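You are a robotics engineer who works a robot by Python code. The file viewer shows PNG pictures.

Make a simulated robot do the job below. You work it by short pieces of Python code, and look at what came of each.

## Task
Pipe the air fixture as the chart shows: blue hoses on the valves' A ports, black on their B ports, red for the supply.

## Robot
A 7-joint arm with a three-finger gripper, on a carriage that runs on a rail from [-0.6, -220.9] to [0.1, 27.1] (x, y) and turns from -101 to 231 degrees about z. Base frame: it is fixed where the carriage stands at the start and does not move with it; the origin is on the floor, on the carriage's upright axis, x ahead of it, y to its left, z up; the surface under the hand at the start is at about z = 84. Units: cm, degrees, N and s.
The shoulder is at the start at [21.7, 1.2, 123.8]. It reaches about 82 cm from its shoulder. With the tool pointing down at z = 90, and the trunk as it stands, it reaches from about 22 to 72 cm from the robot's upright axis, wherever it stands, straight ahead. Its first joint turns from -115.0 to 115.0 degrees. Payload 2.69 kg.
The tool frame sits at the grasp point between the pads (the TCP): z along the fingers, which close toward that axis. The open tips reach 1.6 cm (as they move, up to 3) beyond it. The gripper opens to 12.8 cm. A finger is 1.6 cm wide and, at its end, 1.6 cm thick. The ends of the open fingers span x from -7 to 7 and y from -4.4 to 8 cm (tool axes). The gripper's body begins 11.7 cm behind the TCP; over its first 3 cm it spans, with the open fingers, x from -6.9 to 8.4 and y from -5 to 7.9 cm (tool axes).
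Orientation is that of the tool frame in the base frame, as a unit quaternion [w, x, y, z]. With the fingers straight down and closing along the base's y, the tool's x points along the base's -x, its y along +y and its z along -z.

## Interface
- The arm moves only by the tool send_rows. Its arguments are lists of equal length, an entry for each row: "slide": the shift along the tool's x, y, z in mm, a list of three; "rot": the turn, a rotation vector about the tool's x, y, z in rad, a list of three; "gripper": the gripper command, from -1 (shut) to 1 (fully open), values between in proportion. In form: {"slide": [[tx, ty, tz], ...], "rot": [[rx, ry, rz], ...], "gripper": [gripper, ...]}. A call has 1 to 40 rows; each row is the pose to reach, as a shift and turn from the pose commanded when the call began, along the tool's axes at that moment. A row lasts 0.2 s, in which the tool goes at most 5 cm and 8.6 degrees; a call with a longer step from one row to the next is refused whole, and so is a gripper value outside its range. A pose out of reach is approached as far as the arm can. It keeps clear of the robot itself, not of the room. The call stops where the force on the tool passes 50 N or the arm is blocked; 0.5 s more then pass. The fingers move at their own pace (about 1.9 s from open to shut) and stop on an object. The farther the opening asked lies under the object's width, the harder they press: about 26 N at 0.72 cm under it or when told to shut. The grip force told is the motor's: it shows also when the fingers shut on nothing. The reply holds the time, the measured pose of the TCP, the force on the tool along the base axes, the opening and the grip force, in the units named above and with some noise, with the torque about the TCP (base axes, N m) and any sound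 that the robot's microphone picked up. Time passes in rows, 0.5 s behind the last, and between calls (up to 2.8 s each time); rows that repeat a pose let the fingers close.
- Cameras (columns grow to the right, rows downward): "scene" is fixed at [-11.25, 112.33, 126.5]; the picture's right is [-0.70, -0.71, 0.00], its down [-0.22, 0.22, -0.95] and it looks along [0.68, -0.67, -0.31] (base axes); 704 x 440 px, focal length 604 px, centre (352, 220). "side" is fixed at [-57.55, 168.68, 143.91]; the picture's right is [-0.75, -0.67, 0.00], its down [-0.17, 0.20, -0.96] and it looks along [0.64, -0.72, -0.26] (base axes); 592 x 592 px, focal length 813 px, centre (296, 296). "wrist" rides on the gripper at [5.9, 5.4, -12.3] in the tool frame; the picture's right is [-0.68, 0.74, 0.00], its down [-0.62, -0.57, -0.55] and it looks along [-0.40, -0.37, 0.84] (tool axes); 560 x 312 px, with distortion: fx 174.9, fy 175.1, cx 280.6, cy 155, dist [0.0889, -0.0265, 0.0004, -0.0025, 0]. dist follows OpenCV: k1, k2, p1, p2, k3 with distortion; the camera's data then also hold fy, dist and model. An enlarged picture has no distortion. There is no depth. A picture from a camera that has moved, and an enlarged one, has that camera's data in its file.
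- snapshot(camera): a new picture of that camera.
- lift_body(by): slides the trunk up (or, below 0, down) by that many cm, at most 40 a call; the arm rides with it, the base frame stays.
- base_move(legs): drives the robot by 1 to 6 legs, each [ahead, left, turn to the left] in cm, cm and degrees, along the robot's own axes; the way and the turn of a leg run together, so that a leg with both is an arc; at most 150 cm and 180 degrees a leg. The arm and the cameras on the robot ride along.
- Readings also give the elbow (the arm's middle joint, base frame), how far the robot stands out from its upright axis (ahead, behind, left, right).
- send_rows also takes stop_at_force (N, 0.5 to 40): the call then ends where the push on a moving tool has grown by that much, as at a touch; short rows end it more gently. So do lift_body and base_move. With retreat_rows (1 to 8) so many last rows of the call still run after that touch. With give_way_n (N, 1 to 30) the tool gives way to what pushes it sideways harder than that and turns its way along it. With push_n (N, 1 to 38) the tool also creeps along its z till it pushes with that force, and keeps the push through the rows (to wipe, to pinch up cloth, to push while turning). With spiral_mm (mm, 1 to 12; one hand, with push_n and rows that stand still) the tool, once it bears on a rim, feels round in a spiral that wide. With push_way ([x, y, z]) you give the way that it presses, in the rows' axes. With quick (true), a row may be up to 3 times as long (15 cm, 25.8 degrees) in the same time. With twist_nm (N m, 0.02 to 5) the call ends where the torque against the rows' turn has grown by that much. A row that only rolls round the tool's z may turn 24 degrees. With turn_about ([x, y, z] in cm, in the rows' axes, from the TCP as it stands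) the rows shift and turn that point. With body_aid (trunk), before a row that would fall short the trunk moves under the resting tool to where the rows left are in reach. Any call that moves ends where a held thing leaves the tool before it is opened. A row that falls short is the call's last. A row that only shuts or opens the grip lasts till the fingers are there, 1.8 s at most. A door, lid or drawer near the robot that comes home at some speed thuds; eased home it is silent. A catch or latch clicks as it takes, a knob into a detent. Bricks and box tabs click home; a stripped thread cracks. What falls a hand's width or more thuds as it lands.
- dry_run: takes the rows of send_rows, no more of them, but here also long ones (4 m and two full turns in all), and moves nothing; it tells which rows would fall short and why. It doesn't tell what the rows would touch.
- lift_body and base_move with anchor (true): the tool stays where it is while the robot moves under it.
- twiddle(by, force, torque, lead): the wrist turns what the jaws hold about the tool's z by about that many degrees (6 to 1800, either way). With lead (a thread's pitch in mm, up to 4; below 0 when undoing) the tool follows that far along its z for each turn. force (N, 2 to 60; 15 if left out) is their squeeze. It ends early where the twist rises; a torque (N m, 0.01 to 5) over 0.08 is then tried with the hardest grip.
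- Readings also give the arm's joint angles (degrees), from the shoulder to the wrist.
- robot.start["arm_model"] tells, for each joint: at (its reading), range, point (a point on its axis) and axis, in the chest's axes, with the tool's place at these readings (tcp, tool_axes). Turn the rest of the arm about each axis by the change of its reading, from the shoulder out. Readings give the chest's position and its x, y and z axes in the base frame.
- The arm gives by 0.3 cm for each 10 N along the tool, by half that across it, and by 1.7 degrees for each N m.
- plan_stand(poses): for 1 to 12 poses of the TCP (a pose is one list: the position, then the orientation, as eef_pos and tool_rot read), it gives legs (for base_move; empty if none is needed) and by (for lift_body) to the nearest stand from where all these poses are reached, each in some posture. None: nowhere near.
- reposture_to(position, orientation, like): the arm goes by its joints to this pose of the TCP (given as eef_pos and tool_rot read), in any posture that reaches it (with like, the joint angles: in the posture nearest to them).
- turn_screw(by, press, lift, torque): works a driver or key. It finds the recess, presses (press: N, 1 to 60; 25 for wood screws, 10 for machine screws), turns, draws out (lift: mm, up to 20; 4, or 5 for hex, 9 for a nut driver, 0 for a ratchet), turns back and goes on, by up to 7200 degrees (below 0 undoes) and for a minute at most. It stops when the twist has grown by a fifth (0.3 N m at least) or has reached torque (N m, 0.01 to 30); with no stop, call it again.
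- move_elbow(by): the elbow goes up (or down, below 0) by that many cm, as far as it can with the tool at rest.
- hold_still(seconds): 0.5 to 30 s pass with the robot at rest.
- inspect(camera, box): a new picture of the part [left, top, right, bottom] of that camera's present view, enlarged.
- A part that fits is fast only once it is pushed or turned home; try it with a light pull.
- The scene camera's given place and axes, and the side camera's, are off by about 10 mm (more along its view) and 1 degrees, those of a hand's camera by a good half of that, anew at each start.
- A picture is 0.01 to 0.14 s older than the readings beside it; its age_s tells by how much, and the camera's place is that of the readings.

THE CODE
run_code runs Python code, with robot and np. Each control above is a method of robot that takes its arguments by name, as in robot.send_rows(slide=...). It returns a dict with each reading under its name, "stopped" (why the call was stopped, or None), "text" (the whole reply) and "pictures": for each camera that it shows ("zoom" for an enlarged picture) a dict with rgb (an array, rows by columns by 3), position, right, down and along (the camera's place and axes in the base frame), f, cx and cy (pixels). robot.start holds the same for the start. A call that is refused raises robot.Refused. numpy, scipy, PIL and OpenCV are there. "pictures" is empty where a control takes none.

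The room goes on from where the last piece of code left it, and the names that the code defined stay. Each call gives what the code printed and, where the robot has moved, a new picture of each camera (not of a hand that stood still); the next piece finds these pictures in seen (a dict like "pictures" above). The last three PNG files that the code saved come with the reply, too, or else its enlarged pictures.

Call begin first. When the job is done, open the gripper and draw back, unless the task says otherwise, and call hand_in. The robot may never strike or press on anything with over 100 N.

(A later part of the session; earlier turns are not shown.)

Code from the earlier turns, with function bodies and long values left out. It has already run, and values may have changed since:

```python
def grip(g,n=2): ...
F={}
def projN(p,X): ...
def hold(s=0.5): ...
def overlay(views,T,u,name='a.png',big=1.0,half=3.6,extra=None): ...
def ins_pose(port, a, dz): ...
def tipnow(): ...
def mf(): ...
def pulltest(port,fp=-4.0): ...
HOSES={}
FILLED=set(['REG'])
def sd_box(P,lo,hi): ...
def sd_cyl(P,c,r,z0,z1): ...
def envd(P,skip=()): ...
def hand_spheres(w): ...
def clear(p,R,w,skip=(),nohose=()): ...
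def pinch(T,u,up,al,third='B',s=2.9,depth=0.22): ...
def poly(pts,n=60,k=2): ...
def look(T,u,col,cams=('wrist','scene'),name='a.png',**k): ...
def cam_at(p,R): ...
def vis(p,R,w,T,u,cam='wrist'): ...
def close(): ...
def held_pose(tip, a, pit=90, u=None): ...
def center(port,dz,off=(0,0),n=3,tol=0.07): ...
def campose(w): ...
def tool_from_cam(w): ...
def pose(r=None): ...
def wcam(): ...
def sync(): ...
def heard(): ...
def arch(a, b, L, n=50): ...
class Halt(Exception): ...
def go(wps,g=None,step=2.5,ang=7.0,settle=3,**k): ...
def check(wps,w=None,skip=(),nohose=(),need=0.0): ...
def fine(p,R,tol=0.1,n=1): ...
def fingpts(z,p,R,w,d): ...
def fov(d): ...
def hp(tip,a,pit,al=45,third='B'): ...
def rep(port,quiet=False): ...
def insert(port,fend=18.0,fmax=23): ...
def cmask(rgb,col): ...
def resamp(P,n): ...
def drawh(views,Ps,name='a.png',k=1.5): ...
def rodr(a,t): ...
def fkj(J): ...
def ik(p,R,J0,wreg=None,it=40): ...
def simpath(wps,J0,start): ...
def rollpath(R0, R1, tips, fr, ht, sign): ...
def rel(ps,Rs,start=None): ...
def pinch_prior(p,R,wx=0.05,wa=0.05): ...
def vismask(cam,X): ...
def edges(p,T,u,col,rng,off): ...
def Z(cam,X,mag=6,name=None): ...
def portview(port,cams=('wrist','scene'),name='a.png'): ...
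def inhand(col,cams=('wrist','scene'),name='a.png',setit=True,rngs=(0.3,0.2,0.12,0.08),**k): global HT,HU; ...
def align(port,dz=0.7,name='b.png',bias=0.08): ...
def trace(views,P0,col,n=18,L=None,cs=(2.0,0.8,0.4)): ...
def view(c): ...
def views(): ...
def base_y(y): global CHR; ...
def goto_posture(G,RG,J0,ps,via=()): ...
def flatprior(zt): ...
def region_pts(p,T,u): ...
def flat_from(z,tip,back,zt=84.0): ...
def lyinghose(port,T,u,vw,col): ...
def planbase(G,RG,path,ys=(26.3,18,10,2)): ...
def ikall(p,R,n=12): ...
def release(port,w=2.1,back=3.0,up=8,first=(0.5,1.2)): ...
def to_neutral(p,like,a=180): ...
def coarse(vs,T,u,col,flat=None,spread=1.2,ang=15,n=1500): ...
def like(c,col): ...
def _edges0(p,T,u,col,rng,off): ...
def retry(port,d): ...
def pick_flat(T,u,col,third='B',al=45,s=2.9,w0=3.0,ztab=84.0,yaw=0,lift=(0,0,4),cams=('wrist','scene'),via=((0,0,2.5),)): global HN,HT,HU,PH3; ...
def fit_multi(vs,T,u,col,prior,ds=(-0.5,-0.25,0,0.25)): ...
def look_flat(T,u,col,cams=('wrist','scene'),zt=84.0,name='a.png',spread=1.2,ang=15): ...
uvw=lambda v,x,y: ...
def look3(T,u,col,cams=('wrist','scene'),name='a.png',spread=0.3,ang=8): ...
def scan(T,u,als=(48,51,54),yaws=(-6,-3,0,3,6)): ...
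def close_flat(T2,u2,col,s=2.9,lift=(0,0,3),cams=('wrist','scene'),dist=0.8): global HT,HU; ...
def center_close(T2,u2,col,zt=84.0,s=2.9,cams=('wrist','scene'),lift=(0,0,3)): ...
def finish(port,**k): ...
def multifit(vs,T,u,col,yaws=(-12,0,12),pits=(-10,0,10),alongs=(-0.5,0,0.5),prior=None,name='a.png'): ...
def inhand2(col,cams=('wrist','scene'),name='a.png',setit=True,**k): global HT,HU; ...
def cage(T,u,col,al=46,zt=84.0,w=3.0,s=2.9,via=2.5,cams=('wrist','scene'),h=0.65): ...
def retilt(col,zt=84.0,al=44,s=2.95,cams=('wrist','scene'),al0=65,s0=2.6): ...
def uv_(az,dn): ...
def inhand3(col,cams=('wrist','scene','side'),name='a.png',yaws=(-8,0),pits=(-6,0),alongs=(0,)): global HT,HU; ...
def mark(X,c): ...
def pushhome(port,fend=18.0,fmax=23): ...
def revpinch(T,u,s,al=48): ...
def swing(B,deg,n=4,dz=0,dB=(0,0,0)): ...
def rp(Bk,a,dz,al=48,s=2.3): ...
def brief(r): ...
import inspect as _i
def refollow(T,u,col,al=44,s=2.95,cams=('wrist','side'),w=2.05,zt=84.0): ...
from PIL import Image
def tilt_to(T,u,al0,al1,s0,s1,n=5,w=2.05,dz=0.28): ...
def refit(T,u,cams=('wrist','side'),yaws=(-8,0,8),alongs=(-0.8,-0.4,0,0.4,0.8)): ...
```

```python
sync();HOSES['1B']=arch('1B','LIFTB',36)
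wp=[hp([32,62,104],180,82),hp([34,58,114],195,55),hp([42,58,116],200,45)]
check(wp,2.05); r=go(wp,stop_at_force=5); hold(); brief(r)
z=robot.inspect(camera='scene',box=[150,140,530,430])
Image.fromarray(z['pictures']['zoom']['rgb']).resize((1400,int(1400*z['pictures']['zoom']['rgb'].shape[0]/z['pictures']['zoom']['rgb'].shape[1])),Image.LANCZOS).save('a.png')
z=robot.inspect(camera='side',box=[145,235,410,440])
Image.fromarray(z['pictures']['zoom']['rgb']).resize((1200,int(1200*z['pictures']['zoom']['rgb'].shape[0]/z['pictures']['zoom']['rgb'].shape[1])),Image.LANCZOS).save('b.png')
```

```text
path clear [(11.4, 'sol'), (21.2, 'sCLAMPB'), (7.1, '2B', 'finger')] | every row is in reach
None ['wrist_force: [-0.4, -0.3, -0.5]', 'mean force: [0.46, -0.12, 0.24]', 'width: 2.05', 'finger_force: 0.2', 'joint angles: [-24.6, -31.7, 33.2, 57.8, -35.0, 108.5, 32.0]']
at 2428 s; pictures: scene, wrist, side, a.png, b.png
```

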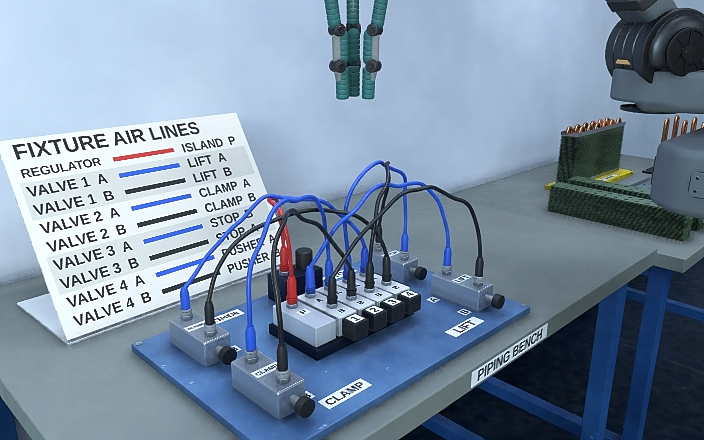

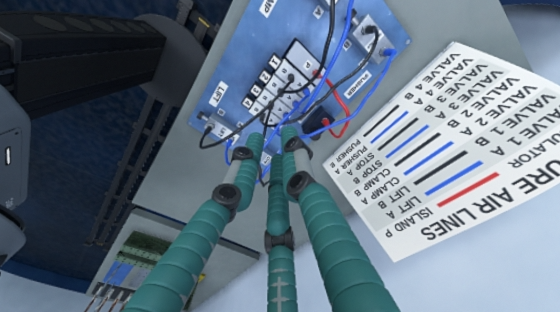

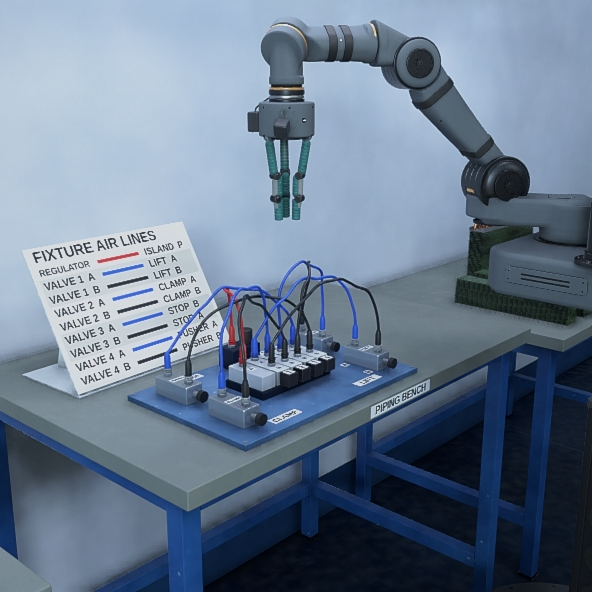

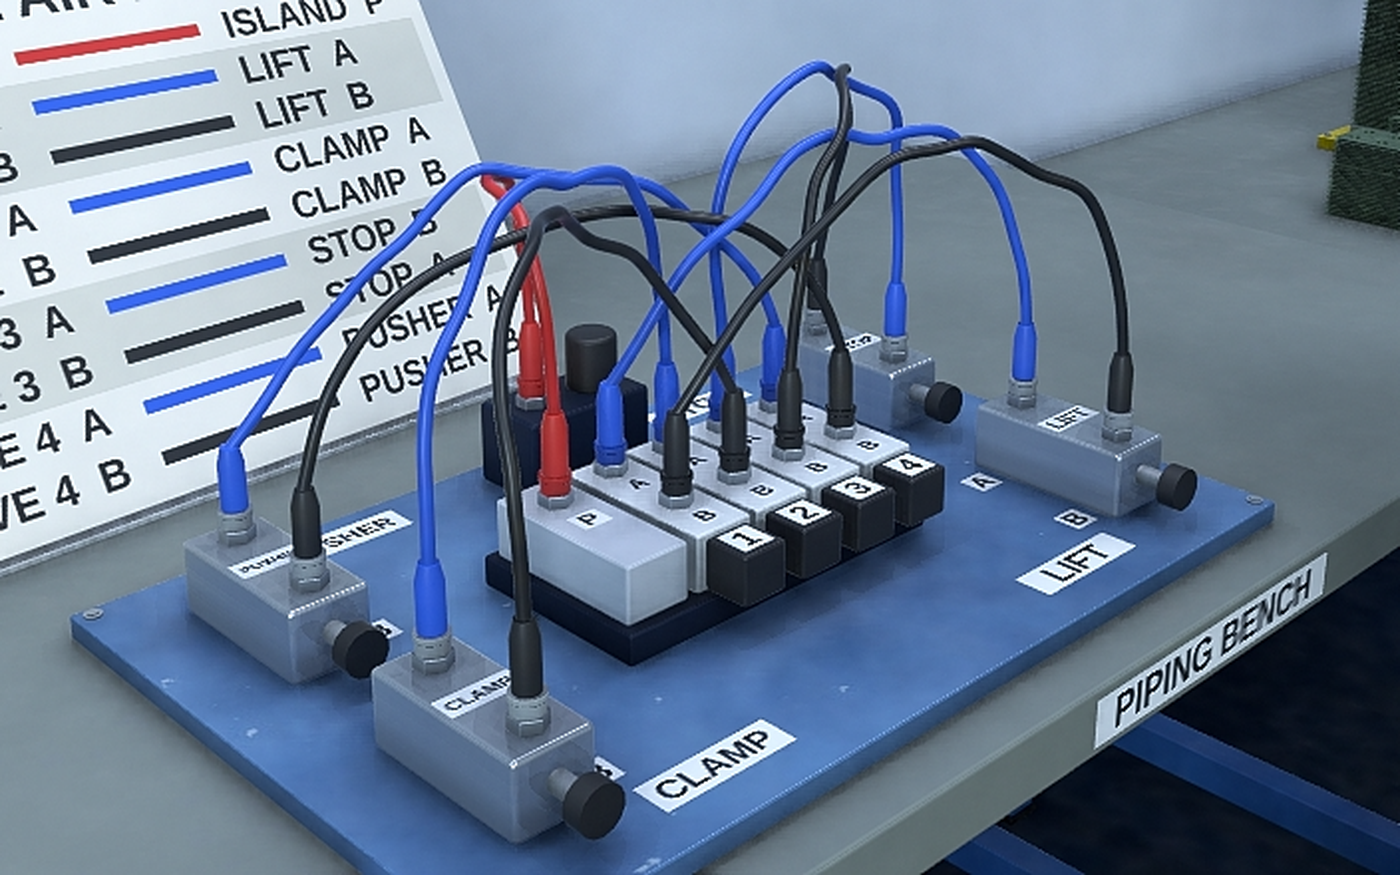

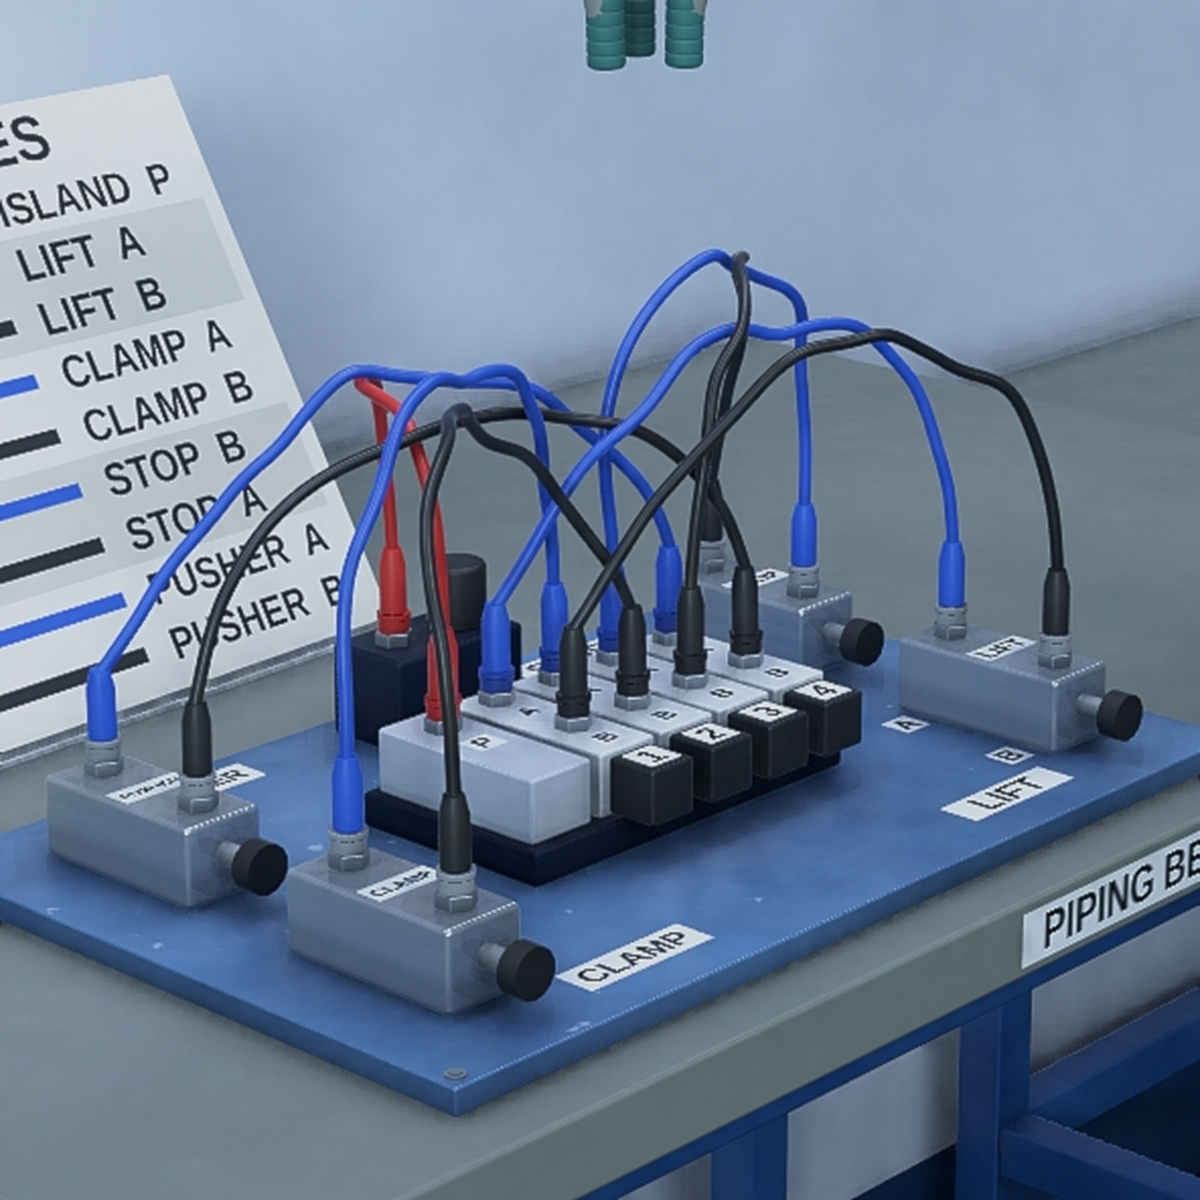

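```python
from PIL import ImageDraw
import cv2
def tile(cam,X,half=3.2,S=230):
    v=Z(cam,X,6)
    return v
v=Z('scene',F['P'],6)
print(type(v), v.keys() if isinstance(v,dict) else None)
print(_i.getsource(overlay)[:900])
print(list(F.keys()))
```

```text
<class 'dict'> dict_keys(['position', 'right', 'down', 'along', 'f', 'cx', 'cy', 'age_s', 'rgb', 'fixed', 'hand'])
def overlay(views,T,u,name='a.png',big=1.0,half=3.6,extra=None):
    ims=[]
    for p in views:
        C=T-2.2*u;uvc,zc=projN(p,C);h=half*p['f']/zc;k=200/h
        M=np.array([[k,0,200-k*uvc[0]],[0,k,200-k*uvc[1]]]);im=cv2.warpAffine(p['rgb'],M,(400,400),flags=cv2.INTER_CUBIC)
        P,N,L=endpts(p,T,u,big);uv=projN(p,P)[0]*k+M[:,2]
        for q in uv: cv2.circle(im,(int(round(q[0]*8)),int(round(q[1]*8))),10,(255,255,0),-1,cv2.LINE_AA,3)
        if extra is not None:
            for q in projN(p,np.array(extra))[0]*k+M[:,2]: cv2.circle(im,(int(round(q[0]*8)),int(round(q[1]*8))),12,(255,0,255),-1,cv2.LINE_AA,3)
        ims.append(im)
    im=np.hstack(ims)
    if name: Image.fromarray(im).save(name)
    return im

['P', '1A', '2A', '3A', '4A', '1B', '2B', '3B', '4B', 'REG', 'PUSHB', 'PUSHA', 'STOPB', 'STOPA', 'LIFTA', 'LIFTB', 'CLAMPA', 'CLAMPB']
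at 2428 s; pictures: 2629_zoom.png
```

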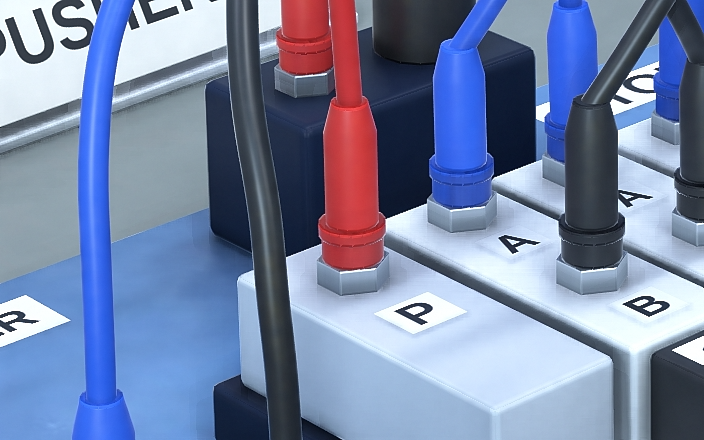

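```python
for cam,nm in (('scene','a.png'),('side','b.png')):
    tl=[]
    for k in F:
        C=F[k]+[0,0,0.6];p=Z(cam,C,6);uvc,zc=projN(p,C);h=3.0*p['f']/zc;kk=120/h
        M=np.array([[kk,0,120-kk*uvc[0]],[0,kk,120-kk*uvc[1]]]);im=cv2.warpAffine(p['rgb'],M,(240,240),flags=cv2.INTER_CUBIC)
        cv2.putText(im,k,(4,20),cv2.FONT_HERSHEY_SIMPLEX,0.65,(255,255,0),2);tl.append(im)
    Image.fromarray(np.vstack([np.hstack(tl[i:i+6]) for i in (0,6,12)])).save(nm)
```

```text
at 2428 s; pictures: a.png, b.png
```

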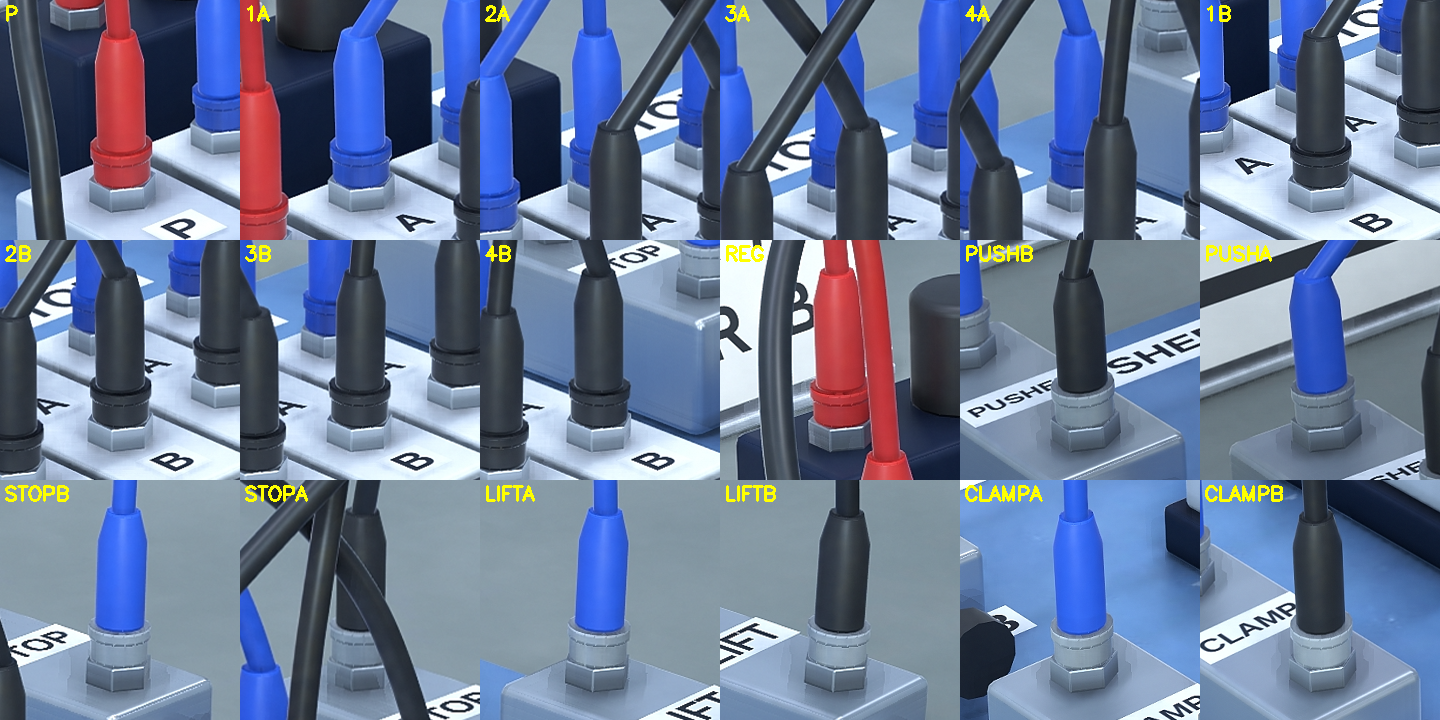

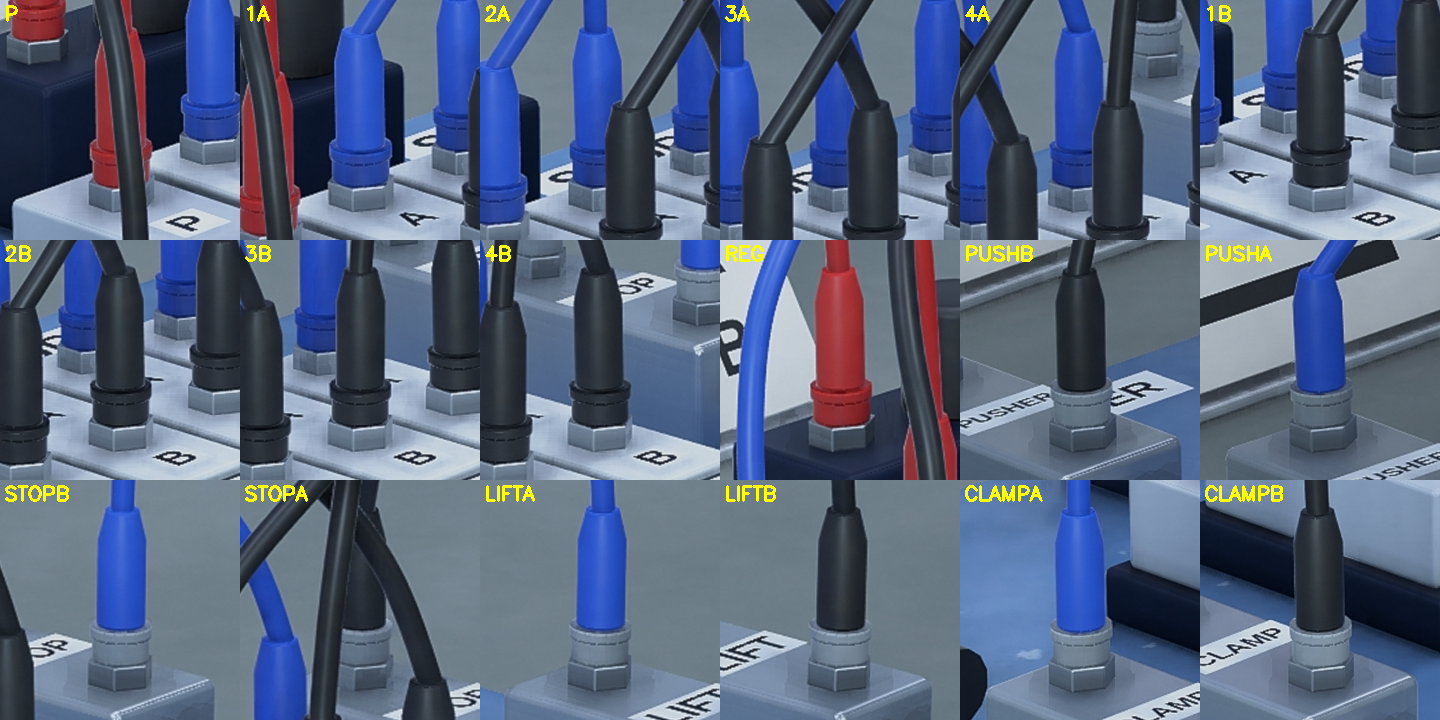

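```python
sync(); wp=[hp([46,52,117],200,45)]
check(wp,2.05); r=go(wp); grip(1.0,6); hold()
tl=[]
for k,C in (('STOP',[53.5,42.5,86]),('LIFT',[39.5,42.5,86]),('PUSHER',(F['PUSHA']+F['PUSHB'])/2+[0,-3.5,-4]),('CLAMP',(F['CLAMPA']+F['CLAMPB'])/2+[0,-3.5,-4])):
    try:
        p=Z('wrist',np.array(C,float),5);im=np.array(Image.fromarray(p['rgb']).resize((700,int(700*p['rgb'].shape[0]/p['rgb'].shape[1])),Image.LANCZOS)).copy()
        cv2.putText(im,k,(4,24),cv2.FONT_HERSHEY_SIMPLEX,0.8,(255,255,0),2);tl.append(im)
    except Exception as e: print(k,e)
h=min(t.shape[0] for t in tl)
while len(tl)<4: tl.append(np.zeros_like(tl[0]))
Image.fromarray(np.vstack([np.hstack([t[:h] for t in tl[:2]]),np.hstack([t[:h] for t in tl[2:]])])).save('a.png')
z=robot.inspect(camera='scene',box=[0,105,300,345]);Image.fromarray(z['pictures']['zoom']['rgb']).save('b.png')
```

```text
path clear [(23.85, 's1B'), (38.4, 's1B'), (11.0, '3A', 'finger')] | every row is in reach
at 2432 s; pictures: scene, wrist, side, a.png, b.png
```

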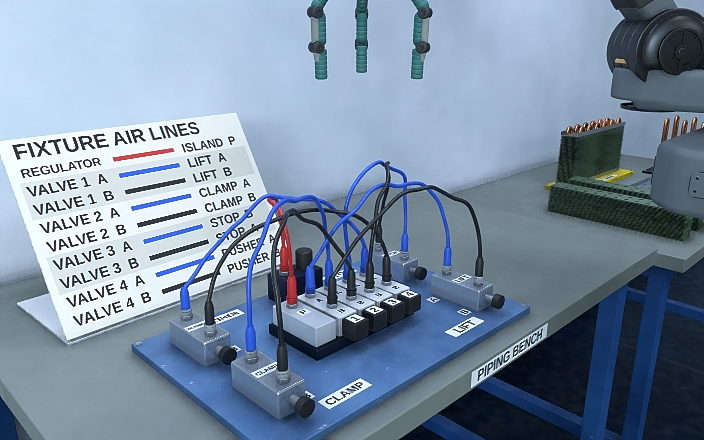

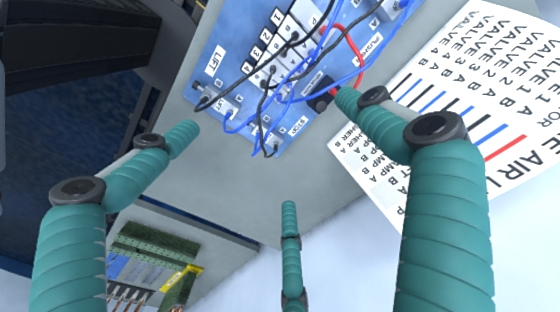

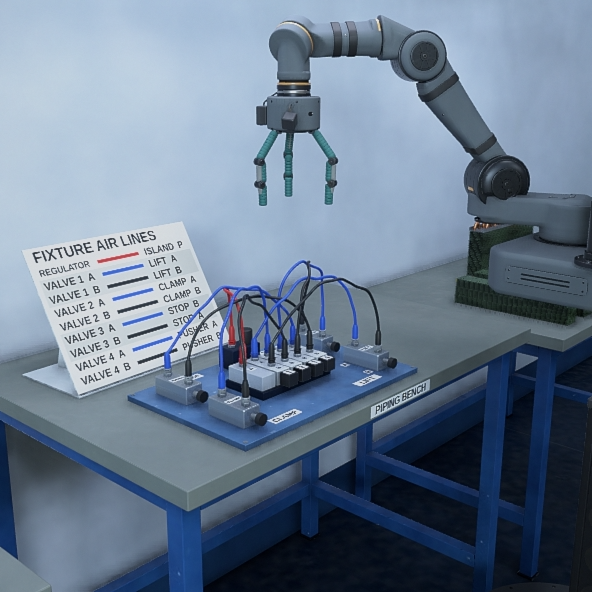

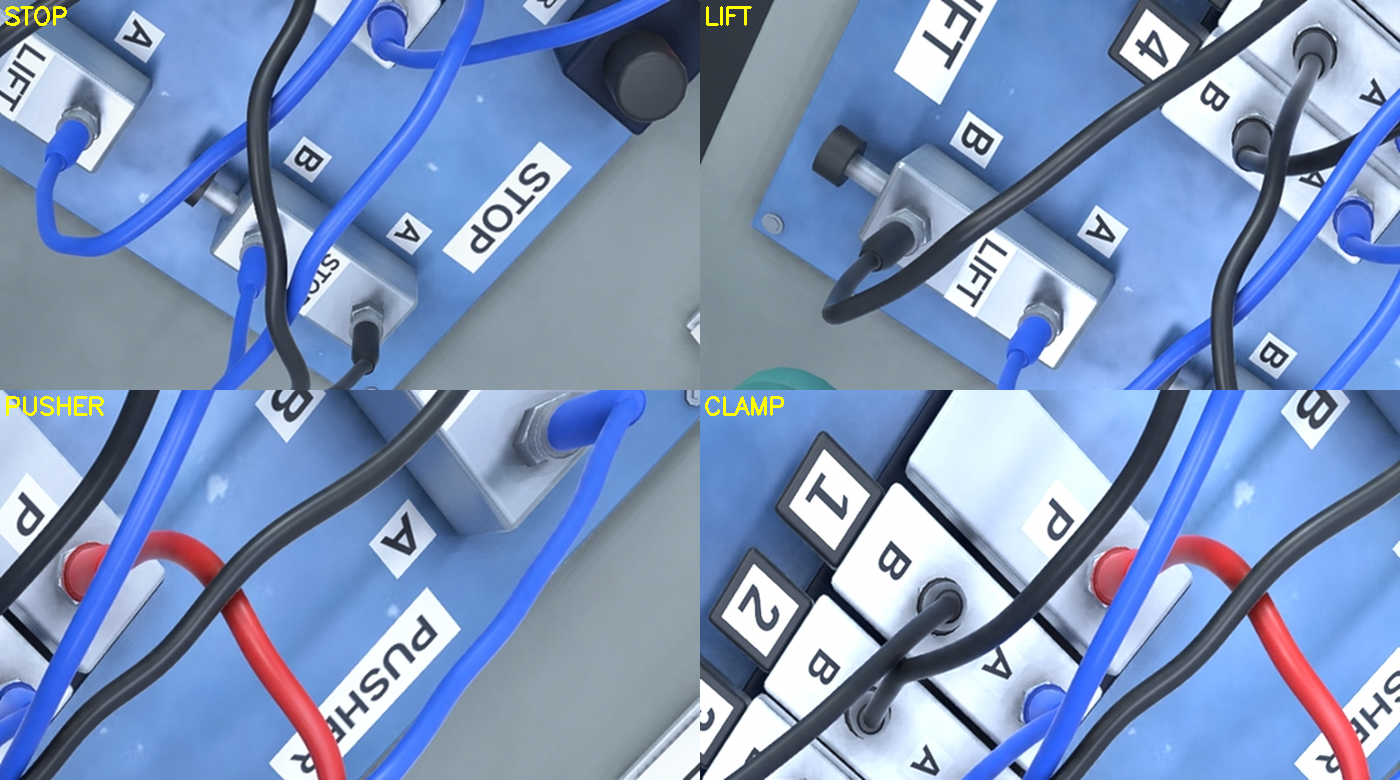

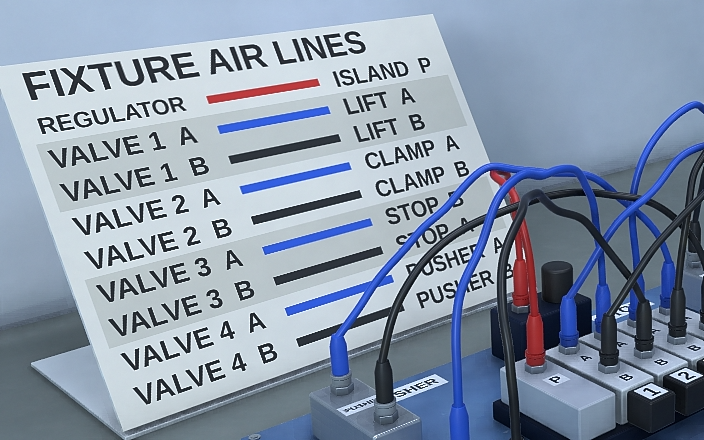

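```python
sync(); wp=[hp([46,20,118],215,45)]
check(wp,12.8); r=go(wp,g=1.0); r=robot.hold_still(seconds=3); brief(r)
z=robot.inspect(camera='scene',box=[120,140,540,440]);Image.fromarray(z['pictures']['zoom']['rgb']).save('a.png')
```

```text
path clear [(24.44, 's2A'), (38.8, 's2B'), (10.8, '3A', 'finger')] | every row is in reach
None ['wrist_force: [0.3, 0.1, 0.6]', 'mean force: [-0.04, 0.1, 0.03]', 'width: 12.79', 'finger_force: 0.0', 'joint angles: [19.3, -36.4, 1.4, 100.5, -28.0, 93.8, -15.5]']
at 2439 s; pictures: scene, wrist, side, a.png
```

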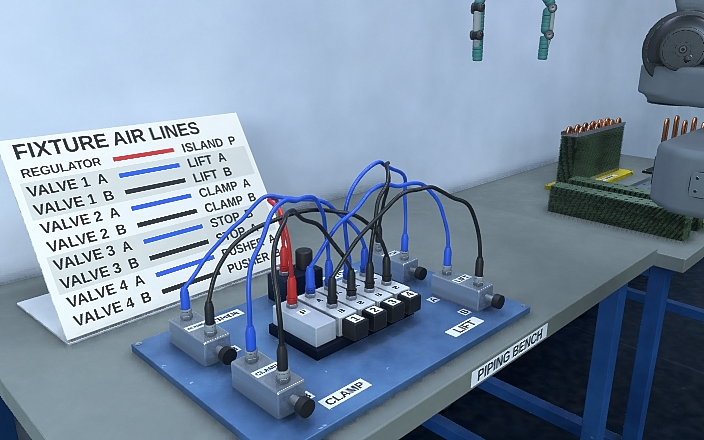

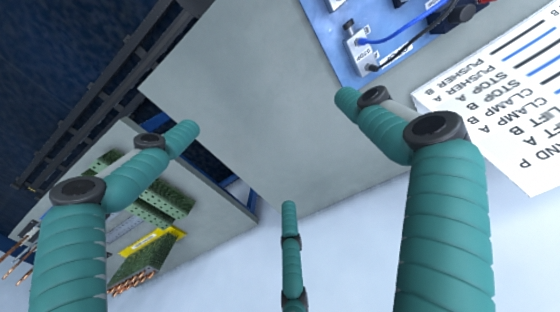

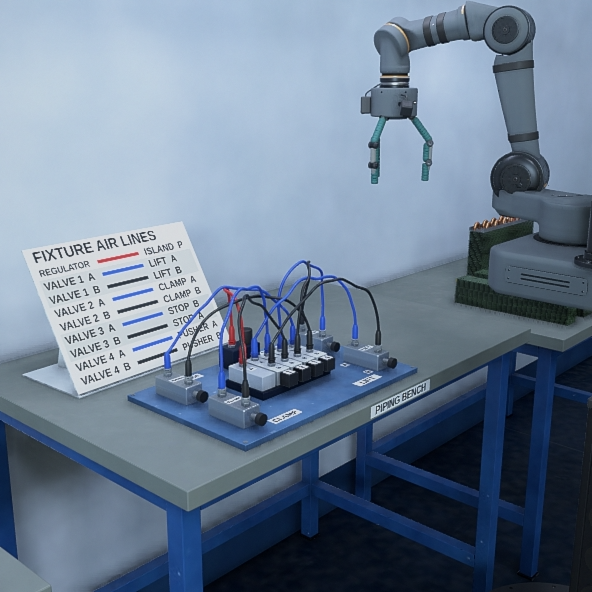

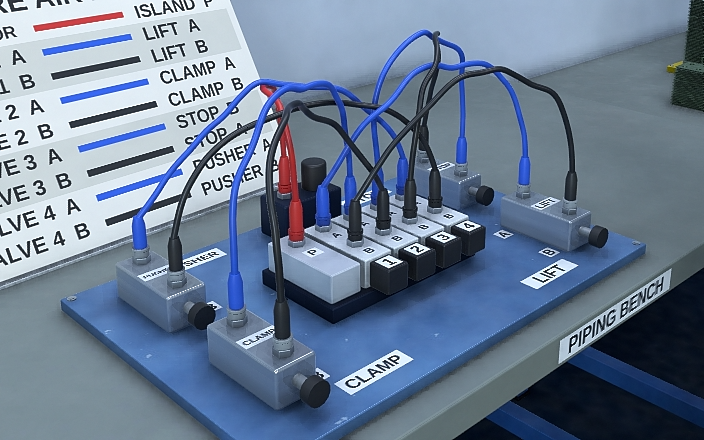

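Request:
hand_in()

```text
Handed in.
```

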